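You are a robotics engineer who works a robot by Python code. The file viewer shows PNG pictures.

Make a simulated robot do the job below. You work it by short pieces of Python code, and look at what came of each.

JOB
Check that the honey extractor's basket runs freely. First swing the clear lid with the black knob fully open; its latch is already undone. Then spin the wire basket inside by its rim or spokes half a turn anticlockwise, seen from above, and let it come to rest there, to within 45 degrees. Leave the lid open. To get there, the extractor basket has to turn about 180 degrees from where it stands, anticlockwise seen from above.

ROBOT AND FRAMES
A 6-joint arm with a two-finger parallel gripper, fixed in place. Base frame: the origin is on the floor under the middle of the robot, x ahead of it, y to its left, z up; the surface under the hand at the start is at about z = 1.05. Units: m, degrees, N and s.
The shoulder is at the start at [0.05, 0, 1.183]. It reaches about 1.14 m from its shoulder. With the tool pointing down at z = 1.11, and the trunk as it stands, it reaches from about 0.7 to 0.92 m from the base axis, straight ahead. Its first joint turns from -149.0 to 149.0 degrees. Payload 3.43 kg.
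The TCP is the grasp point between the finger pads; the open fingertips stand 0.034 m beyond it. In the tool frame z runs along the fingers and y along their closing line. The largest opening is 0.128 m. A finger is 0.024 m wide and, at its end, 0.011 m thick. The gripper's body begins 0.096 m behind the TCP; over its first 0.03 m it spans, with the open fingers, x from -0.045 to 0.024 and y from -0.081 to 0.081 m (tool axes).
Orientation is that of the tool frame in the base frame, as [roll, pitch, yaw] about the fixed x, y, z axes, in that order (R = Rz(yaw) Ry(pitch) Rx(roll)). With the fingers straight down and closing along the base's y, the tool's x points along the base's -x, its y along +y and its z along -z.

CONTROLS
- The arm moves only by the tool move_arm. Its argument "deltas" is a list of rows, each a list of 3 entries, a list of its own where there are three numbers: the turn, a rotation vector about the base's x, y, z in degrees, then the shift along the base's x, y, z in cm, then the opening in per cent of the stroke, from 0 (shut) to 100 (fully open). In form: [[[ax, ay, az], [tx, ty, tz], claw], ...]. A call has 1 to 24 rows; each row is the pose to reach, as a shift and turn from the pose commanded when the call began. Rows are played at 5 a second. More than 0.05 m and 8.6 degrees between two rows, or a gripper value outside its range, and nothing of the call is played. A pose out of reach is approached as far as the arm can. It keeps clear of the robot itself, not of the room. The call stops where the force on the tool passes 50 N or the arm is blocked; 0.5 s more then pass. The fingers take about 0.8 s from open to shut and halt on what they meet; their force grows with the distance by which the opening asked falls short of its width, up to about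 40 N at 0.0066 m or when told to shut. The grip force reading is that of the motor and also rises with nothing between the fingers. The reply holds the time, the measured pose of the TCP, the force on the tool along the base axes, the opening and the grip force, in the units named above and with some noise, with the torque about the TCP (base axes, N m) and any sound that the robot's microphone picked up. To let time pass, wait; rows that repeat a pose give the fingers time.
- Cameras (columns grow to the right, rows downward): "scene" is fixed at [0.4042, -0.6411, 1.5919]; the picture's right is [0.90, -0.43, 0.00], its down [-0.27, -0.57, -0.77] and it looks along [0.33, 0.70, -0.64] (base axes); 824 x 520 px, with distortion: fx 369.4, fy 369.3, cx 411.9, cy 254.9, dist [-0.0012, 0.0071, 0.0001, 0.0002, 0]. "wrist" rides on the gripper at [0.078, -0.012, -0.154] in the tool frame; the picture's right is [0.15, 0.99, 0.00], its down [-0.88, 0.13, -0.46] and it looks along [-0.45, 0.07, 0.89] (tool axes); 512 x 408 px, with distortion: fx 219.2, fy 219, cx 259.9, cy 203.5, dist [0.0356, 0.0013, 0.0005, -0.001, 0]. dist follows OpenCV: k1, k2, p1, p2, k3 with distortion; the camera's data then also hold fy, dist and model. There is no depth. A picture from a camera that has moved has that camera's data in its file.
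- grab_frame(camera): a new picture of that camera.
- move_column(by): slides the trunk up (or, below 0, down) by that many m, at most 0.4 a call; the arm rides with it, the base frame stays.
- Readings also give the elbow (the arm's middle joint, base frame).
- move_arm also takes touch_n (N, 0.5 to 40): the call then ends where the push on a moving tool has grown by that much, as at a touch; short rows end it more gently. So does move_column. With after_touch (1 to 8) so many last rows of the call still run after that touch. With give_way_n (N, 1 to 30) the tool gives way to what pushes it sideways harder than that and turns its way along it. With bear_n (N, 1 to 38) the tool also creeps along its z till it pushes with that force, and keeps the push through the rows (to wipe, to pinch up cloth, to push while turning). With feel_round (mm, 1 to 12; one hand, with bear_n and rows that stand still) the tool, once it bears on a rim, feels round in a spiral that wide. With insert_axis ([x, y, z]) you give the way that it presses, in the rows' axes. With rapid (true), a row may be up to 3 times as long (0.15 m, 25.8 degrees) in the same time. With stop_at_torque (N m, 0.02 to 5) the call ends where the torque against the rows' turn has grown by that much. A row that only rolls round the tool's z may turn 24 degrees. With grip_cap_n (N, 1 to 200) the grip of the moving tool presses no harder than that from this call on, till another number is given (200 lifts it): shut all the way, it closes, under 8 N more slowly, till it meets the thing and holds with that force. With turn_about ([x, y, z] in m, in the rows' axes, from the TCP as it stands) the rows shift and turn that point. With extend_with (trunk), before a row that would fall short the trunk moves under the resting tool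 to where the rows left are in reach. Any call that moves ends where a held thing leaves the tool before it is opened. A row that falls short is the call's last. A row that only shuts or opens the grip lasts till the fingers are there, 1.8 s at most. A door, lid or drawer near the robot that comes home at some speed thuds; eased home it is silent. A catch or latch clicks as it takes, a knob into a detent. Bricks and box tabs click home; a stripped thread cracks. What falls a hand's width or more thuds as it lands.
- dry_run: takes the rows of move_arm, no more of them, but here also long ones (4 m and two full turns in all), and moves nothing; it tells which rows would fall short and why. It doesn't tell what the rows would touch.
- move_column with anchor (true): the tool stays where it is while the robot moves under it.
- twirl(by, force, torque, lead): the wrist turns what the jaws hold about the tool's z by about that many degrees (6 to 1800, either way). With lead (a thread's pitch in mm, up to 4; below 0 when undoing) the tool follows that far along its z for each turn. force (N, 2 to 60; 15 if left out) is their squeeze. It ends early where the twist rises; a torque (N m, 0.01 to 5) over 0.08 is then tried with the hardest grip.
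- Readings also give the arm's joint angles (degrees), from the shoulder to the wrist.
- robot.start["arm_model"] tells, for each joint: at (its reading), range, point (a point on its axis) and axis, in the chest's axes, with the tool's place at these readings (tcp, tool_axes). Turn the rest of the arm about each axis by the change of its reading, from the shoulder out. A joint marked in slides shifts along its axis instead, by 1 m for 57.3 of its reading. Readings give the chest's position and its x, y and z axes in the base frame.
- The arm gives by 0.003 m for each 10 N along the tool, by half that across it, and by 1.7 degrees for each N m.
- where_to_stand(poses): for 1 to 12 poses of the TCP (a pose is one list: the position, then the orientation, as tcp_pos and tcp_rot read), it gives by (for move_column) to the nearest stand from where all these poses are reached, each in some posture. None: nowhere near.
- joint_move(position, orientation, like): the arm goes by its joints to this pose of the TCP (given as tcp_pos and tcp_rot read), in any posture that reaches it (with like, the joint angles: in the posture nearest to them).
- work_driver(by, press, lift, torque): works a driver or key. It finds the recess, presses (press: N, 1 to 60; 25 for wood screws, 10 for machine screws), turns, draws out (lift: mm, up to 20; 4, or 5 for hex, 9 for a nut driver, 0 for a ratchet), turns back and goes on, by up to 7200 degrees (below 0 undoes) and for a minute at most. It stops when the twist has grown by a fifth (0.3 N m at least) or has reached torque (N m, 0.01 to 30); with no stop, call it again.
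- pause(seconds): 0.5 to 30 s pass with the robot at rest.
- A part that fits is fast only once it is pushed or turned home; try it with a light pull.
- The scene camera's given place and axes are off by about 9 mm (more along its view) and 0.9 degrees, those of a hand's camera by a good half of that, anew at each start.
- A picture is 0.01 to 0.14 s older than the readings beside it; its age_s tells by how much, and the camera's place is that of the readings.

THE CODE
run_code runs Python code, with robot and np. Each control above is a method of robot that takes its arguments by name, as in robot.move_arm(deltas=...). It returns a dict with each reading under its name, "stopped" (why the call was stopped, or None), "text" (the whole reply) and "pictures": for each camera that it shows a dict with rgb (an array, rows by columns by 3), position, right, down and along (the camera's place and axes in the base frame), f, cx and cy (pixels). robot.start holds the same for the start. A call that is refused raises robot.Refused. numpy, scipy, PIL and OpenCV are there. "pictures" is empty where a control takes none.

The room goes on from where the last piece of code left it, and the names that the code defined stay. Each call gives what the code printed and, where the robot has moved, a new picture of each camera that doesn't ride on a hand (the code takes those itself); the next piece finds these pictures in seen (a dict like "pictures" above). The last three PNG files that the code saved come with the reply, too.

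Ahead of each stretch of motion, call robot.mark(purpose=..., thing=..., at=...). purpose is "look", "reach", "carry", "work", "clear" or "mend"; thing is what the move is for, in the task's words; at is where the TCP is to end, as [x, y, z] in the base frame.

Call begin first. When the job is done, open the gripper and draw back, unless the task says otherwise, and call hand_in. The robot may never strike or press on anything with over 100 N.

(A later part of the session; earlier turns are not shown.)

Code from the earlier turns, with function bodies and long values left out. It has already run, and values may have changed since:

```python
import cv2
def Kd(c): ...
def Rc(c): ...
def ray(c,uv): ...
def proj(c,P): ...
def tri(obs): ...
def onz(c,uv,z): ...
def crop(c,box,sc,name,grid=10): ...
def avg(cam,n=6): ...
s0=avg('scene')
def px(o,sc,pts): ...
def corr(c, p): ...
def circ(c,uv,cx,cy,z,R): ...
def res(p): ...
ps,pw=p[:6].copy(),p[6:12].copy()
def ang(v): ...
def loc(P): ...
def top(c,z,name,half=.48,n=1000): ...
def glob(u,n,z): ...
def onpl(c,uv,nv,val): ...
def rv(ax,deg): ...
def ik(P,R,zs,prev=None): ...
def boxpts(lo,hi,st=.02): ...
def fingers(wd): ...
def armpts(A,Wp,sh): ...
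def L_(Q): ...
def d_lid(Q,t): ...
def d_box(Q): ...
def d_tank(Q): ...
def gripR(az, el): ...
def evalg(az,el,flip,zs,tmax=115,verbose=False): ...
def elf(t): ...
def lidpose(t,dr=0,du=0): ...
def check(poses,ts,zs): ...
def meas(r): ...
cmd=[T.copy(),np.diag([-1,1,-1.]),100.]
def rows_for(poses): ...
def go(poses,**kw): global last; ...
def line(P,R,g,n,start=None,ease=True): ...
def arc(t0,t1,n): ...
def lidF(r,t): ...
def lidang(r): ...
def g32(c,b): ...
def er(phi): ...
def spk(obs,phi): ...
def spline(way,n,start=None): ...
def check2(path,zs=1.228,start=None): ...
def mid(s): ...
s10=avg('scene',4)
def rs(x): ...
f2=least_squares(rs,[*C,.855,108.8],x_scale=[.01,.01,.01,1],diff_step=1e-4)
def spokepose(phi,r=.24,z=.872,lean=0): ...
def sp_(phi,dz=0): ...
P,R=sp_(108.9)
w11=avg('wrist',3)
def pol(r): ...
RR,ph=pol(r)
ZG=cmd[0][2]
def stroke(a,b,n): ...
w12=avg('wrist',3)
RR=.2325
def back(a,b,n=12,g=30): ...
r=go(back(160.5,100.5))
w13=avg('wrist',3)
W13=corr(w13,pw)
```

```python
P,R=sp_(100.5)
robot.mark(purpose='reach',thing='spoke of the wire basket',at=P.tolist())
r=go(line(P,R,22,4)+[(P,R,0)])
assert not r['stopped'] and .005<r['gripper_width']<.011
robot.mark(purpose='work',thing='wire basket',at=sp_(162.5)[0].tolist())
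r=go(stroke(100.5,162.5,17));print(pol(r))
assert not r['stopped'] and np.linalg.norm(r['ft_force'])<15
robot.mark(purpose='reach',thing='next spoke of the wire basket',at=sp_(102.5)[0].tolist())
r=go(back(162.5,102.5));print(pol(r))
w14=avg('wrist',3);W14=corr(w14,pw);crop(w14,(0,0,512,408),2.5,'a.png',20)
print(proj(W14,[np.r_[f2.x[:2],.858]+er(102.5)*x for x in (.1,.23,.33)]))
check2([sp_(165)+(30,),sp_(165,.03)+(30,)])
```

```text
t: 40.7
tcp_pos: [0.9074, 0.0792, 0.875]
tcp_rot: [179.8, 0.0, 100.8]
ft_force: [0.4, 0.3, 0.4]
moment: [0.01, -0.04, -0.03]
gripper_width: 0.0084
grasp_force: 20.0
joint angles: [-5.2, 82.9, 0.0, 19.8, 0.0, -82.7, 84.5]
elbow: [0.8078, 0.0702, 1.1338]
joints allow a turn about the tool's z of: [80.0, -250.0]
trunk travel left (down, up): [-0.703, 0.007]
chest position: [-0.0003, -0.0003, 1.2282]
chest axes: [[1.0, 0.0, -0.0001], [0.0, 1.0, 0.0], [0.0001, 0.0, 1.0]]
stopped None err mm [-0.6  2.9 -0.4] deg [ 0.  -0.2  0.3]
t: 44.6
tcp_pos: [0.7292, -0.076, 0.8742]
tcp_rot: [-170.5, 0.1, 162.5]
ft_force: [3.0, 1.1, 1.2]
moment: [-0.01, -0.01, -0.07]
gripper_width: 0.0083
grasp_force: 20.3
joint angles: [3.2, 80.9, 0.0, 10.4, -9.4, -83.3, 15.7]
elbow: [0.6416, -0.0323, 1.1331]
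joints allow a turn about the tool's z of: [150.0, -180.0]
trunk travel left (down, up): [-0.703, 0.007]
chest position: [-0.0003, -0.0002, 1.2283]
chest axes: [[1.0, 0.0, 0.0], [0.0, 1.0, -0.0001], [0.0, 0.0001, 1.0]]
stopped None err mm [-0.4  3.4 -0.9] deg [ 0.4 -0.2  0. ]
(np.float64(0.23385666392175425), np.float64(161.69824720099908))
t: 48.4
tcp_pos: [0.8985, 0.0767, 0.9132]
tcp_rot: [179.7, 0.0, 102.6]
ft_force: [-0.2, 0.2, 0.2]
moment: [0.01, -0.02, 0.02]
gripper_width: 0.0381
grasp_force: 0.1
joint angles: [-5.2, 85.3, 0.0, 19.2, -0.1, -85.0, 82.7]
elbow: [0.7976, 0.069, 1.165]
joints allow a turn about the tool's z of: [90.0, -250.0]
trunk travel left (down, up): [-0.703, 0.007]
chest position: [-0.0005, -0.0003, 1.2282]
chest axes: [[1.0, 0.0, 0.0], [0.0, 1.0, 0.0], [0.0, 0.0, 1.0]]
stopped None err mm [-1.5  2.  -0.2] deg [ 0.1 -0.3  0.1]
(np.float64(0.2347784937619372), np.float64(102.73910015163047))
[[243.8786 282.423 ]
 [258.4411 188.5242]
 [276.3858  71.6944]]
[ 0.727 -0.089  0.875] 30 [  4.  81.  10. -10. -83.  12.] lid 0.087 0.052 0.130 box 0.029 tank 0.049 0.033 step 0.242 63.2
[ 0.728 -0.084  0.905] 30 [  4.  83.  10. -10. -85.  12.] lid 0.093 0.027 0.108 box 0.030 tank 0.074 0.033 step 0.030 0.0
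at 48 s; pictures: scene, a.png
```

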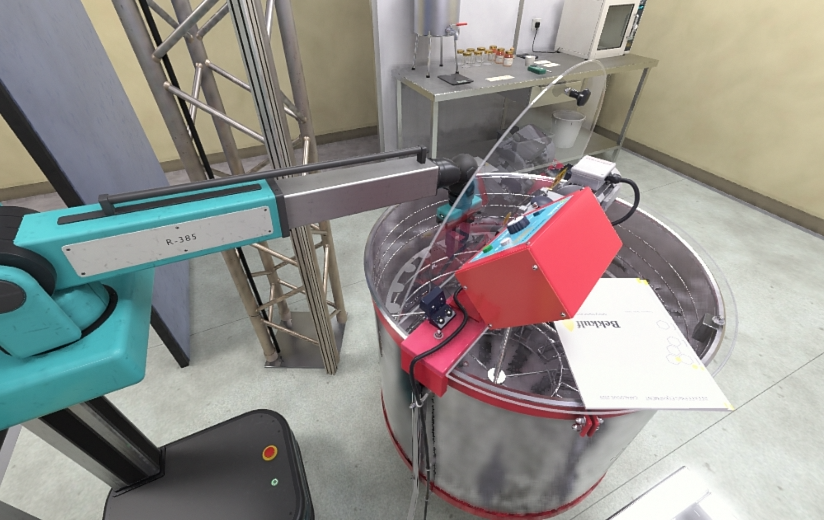

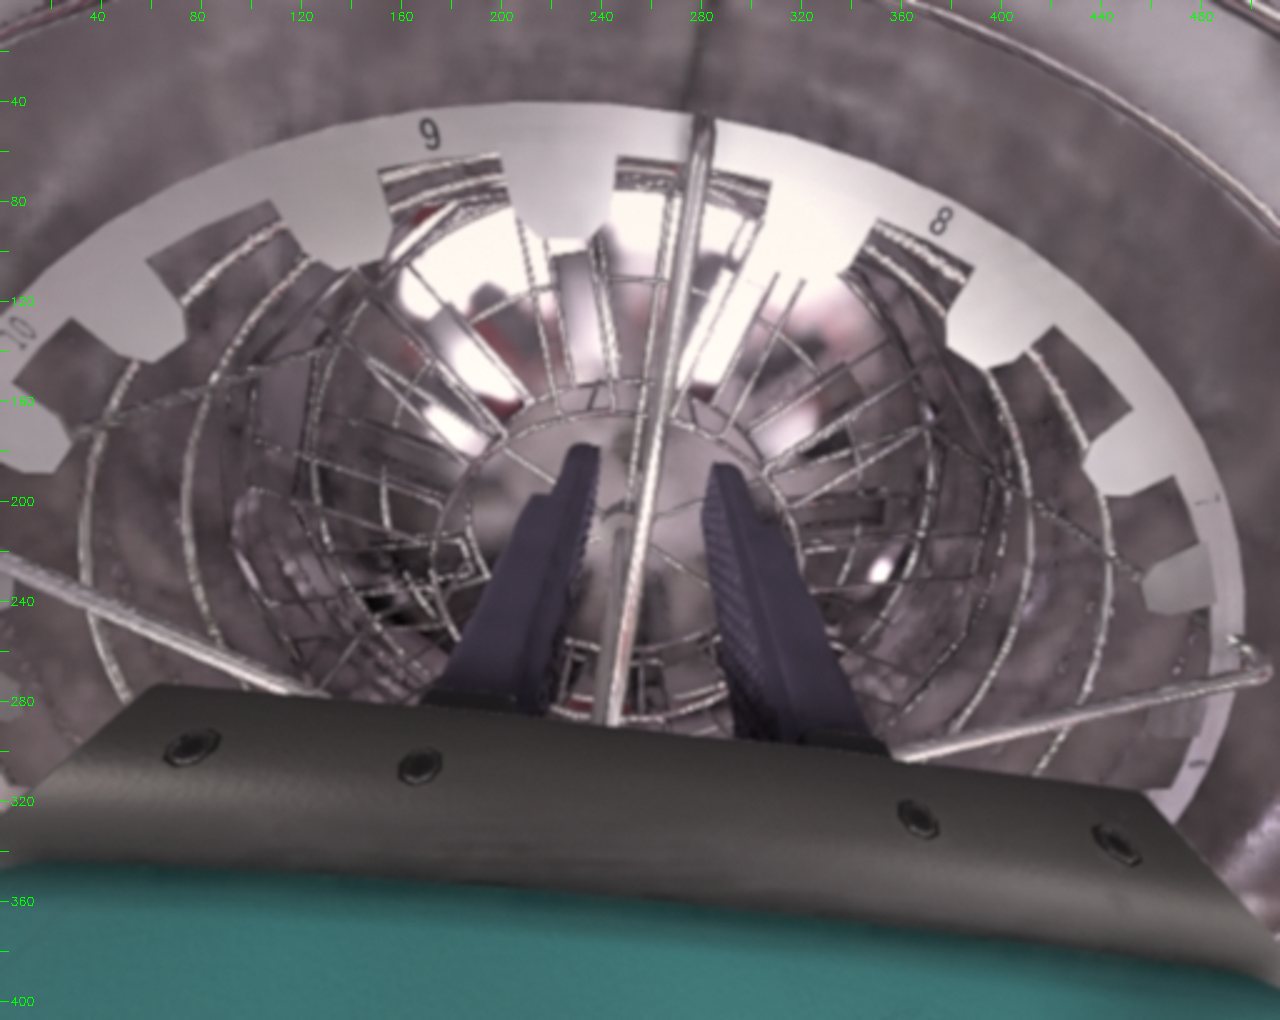

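```python
P,R=sp_(102.4)
robot.mark(purpose='reach',thing='spoke of the wire basket',at=P.tolist())
r=go(line(P,R,22,4)+[(P,R,0)])
assert not r['stopped'] and .005<r['gripper_width']<.011
robot.mark(purpose='work',thing='wire basket',at=sp_(166)[0].tolist())
r=go(stroke(102.4,166,17));print(pol(r))
w15=avg('wrist',3);crop(w15,(0,0,512,408),2,'a.png',20)
out=[(cmd[0].copy(),cmd[1].copy(),30),sp_(166,.012)+(30,),sp_(165.6,.028)+(30,)]
out+=spline([sp_(155,.05)+(35,),sp_(140,.12)+(55,),(np.array([.79,.06,1.16]),sp_(135)[1],80)],14,start=out[-1])
check2(out)
```

```text
t: 51.7
tcp_pos: [0.9003, 0.0765, 0.8742]
tcp_rot: [179.7, 0.2, 102.6]
ft_force: [0.1, 0.5, 0.3]
moment: [0.01, -0.02, 0.01]
gripper_width: 0.0082
grasp_force: 16.7
joint angles: [-5.2, 82.8, 0.0, 19.4, -0.1, -82.4, 82.6]
elbow: [0.7969, 0.0686, 1.1325]
joints allow a turn about the tool's z of: [90.0, -250.0]
trunk travel left (down, up): [-0.703, 0.007]
chest position: [-0.0005, -0.0003, 1.2282]
chest axes: [[1.0, 0.0, 0.0], [0.0, 1.0, 0.0], [0.0, 0.0, 1.0]]
stopped None err mm [-0.1  1.7 -1.2] deg [-0.1 -0.3  0.2]
t: 55.5
tcp_pos: [0.7244, -0.0906, 0.8751]
tcp_rot: [-170.5, 0.1, 166.2]
ft_force: [2.2, 0.9, 0.6]
moment: [-0.02, -0.07, 0.01]
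gripper_width: 0.0082
grasp_force: 16.0
joint angles: [4.4, 80.8, 0.0, 10.0, -9.5, -82.4, 10.8]
elbow: [0.6359, -0.0453, 1.1331]
joints allow a turn about the tool's z of: [160.0, -180.0]
trunk travel left (down, up): [-0.703, 0.007]
chest position: [-0.0003, -0.0003, 1.2282]
chest axes: [[1.0, 0.0, -0.0001], [0.0, 1.0, 0.0], [0.0001, 0.0, 1.0]]
stopped None err mm [-1.1  2.4 -0. ] deg [ 0.5 -0.2  0.2]
(np.float64(0.23414185088083572), np.float64(165.45910909605058))
[ 0.726 -0.093  0.875] 30 [  4.  81.  10. -10. -83.  11.] lid 0.084 0.051 0.128 box 0.026 tank 0.049 0.033 step 0.000 0.0
[ 0.726 -0.091  0.887] 30 [  4.  82.  10. -10. -84.  11.] lid 0.086 0.040 0.119 box 0.027 tank 0.059 0.033 step 0.012 0.0
[ 0.727 -0.087  0.903] 30 [  4.  83.  10. -10. -85.  12.] lid 0.091 0.027 0.108 box 0.028 tank 0.072 0.033 step 0.016 0.4
[ 0.732 -0.072  0.908] 31 [  3.  84.  10.  -9. -86.  16.] lid 0.100 0.030 0.110 box 0.038 tank 0.077 0.034 step 0.016 3.5
[ 0.738 -0.056  0.916] 33 [  2.  84.  11.  -9. -88.  21.] lid 0.110 0.038 0.113 box 0.049 tank 0.084 0.036 step 0.019 4.0
[ 0.746 -0.041  0.928] 36 [  1.  85.  11.  -8. -89.  26.] lid 0.119 0.048 0.114 box 0.061 tank 0.094 0.042 step 0.021 4.2
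[ 0.757 -0.025  0.943] 40 [ -0.  87.  12.  -7. -91.  31.] lid 0.127 0.056 0.114 box 0.072 tank 0.107 0.054 step 0.024 4.7
[ 0.77  -0.011  0.962] 46 [ -1.  88.  12.  -6. -92.  36.] lid 0.133 0.064 0.114 box 0.082 tank 0.123 0.071 step 0.027 4.8
[0.779 0.003 0.983] 52 [ -2.  90.  13.  -5. -94.  41.] lid 0.142 0.073 0.119 box 0.093 tank 0.141 0.090 step 0.027 3.7
[0.783 0.014 1.006] 57 [ -3.  92.  13.  -4. -96.  43.] lid 0.152 0.085 0.126 box 0.107 tank 0.157 0.103 step 0.025 1.8
[0.785 0.024 1.029] 62 [ -3.  94.  13.  -4. -98.  45.] lid 0.164 0.099 0.133 box 0.116 tank 0.174 0.107 step 0.026 1.3
[0.787 0.034 1.054] 66 [ -4.  95.  14.  -4. -99.  46.] lid 0.175 0.112 0.139 box 0.122 tank 0.190 0.101 step 0.026 1.1
[0.788 0.042 1.078] 70 [  -4.   97.   14.   -4. -101.   48.] lid 0.185 0.123 0.145 box 0.128 tank 0.204 0.095 step 0.026 0.8
[0.789 0.049 1.101] 73 [  -5.   99.   14.   -3. -103.   49.] lid 0.194 0.134 0.150 box 0.133 tank 0.215 0.091 step 0.024 0.6
[0.79  0.054 1.123] 76 [  -5.  100.   14.   -3. -104.   49.] lid 0.202 0.143 0.153 box 0.136 tank 0.226 0.094 step 0.023 0.4
[0.79  0.058 1.143] 78 [  -6.  102.   15.   -3. -106.   50.] lid 0.209 0.150 0.159 box 0.140 tank 0.236 0.101 step 0.020 0.2
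[0.79 0.06 1.16] 80 [  -6.  103.   15.   -3. -107.   50.] lid 0.214 0.155 0.163 box 0.144 tank 0.245 0.110 step 0.017 0.0
at 56 s; pictures: scene, a.png
```

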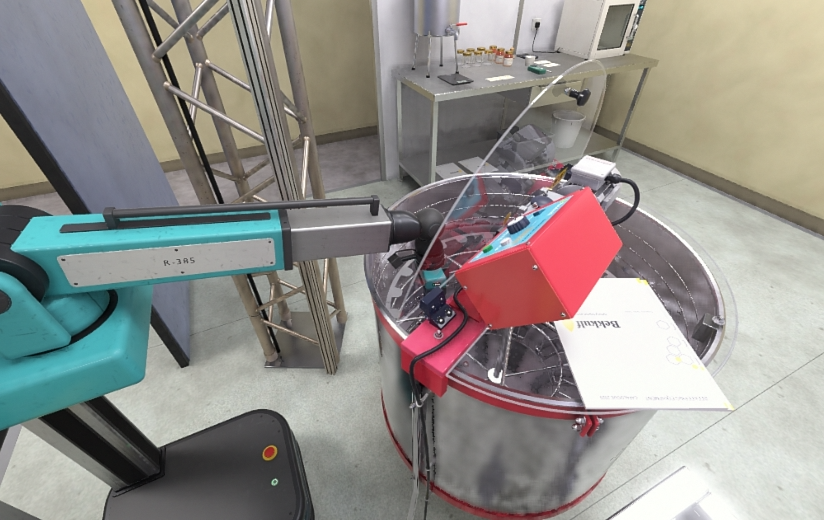

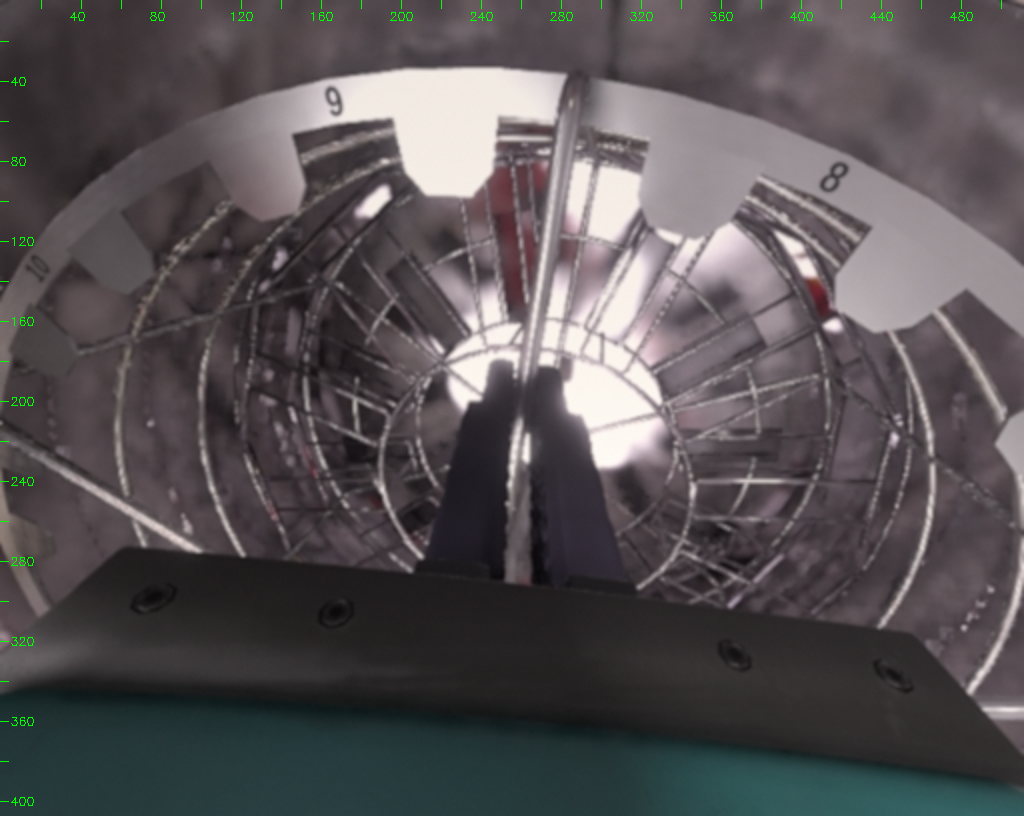

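```python
robot.mark(purpose='clear',thing='wire basket',at=out[-1][0].tolist())
r=go(out)
w16=avg('wrist',4);W16=corr(w16,pw);s16=avg('scene',4)
import time;time.sleep(2)
w17=avg('wrist',4)
print('diff',np.abs(w16['rgb'].astype(float)-w17['rgb']).mean(),cv2.phaseCorrelate(g32(w16,(100,20,420,160)),g32(w17,(100,20,420,160))))
print('knob shift',cv2.phaseCorrelate(g32(s10,(560,80,600,115)),g32(s16,(560,80,600,115))),'catalogue',cv2.phaseCorrelate(g32(s0,(560,270,740,420)),g32(s16,(560,270,740,420))))
crop(w17,(0,0,512,408),2.5,'a.png',20);top(W16,.858,'b.png');
```

```text
t: 59.7
tcp_pos: [0.7888, 0.0626, 1.1588]
tcp_rot: [-175.0, -0.1, 135.2]
ft_force: [-0.3, 0.3, 0.5]
moment: [0.01, -0.03, 0.02]
gripper_width: 0.1007
grasp_force: 0.0
joint angles: [-5.8, 103.1, 0.0, 14.8, -3.2, -106.9, 49.7]
elbow: [0.7071, 0.0671, 1.3812]
joints allow a turn about the tool's z of: [120.0, 0.0]
trunk travel left (down, up): [-0.703, 0.007]
chest position: [-0.0007, -0.0002, 1.2282]
chest axes: [[1.0, 0.0, 0.0002], [0.0, 1.0, -0.0001], [-0.0002, 0.0001, 1.0]]
stopped None err mm [-1.2  2.6 -1.2] deg [0.1 0.  0.2]
diff 10.958062065972221 ((-0.002327918246066929, -0.009381235613602712), 1.0058784266312917)
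knob shift ((0.025907192606297258, 0.0005672894787558391), 1.0040096377746925) catalogue ((-0.03766679085717328, 0.012810022596795534), 0.9562951387476039)
at 60 s; pictures: scene, a.png, b.png
```

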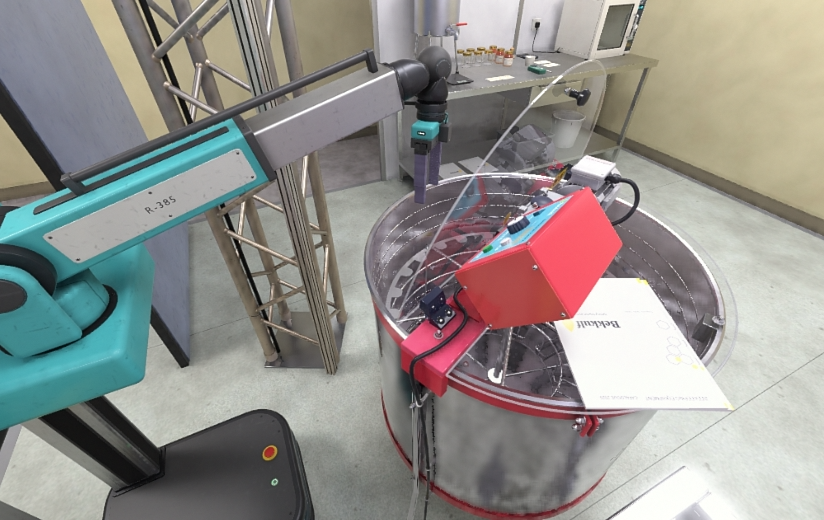

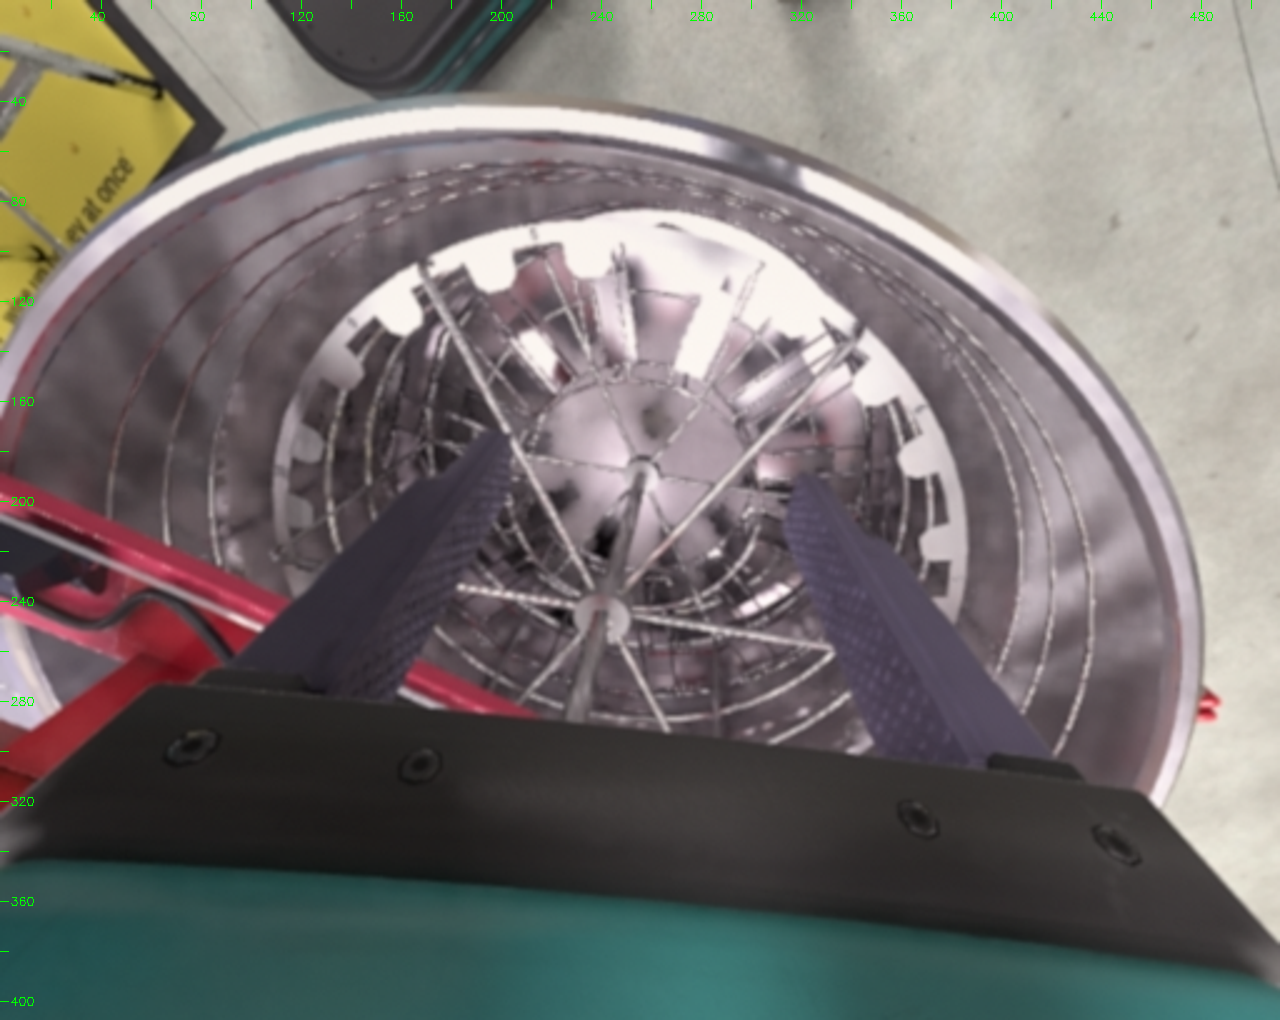

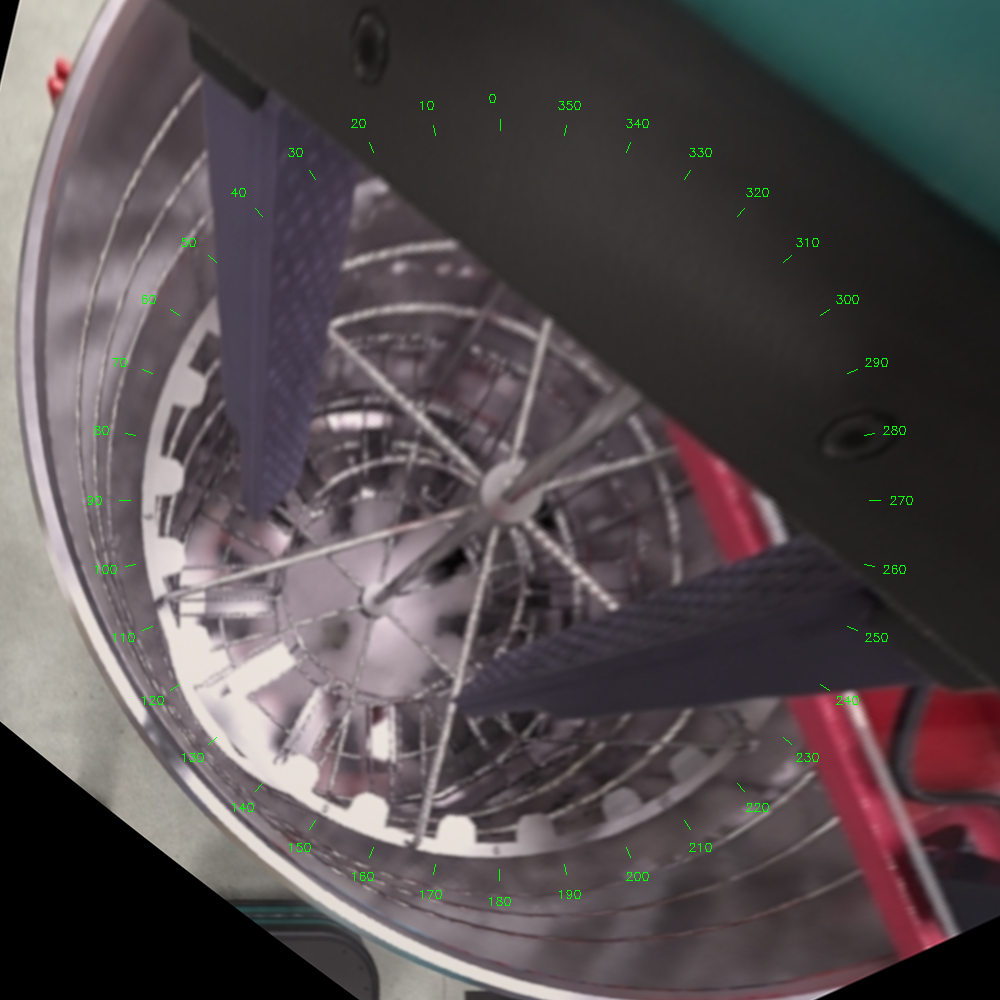

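Request:
hand_in()

```text
Handed in.
```

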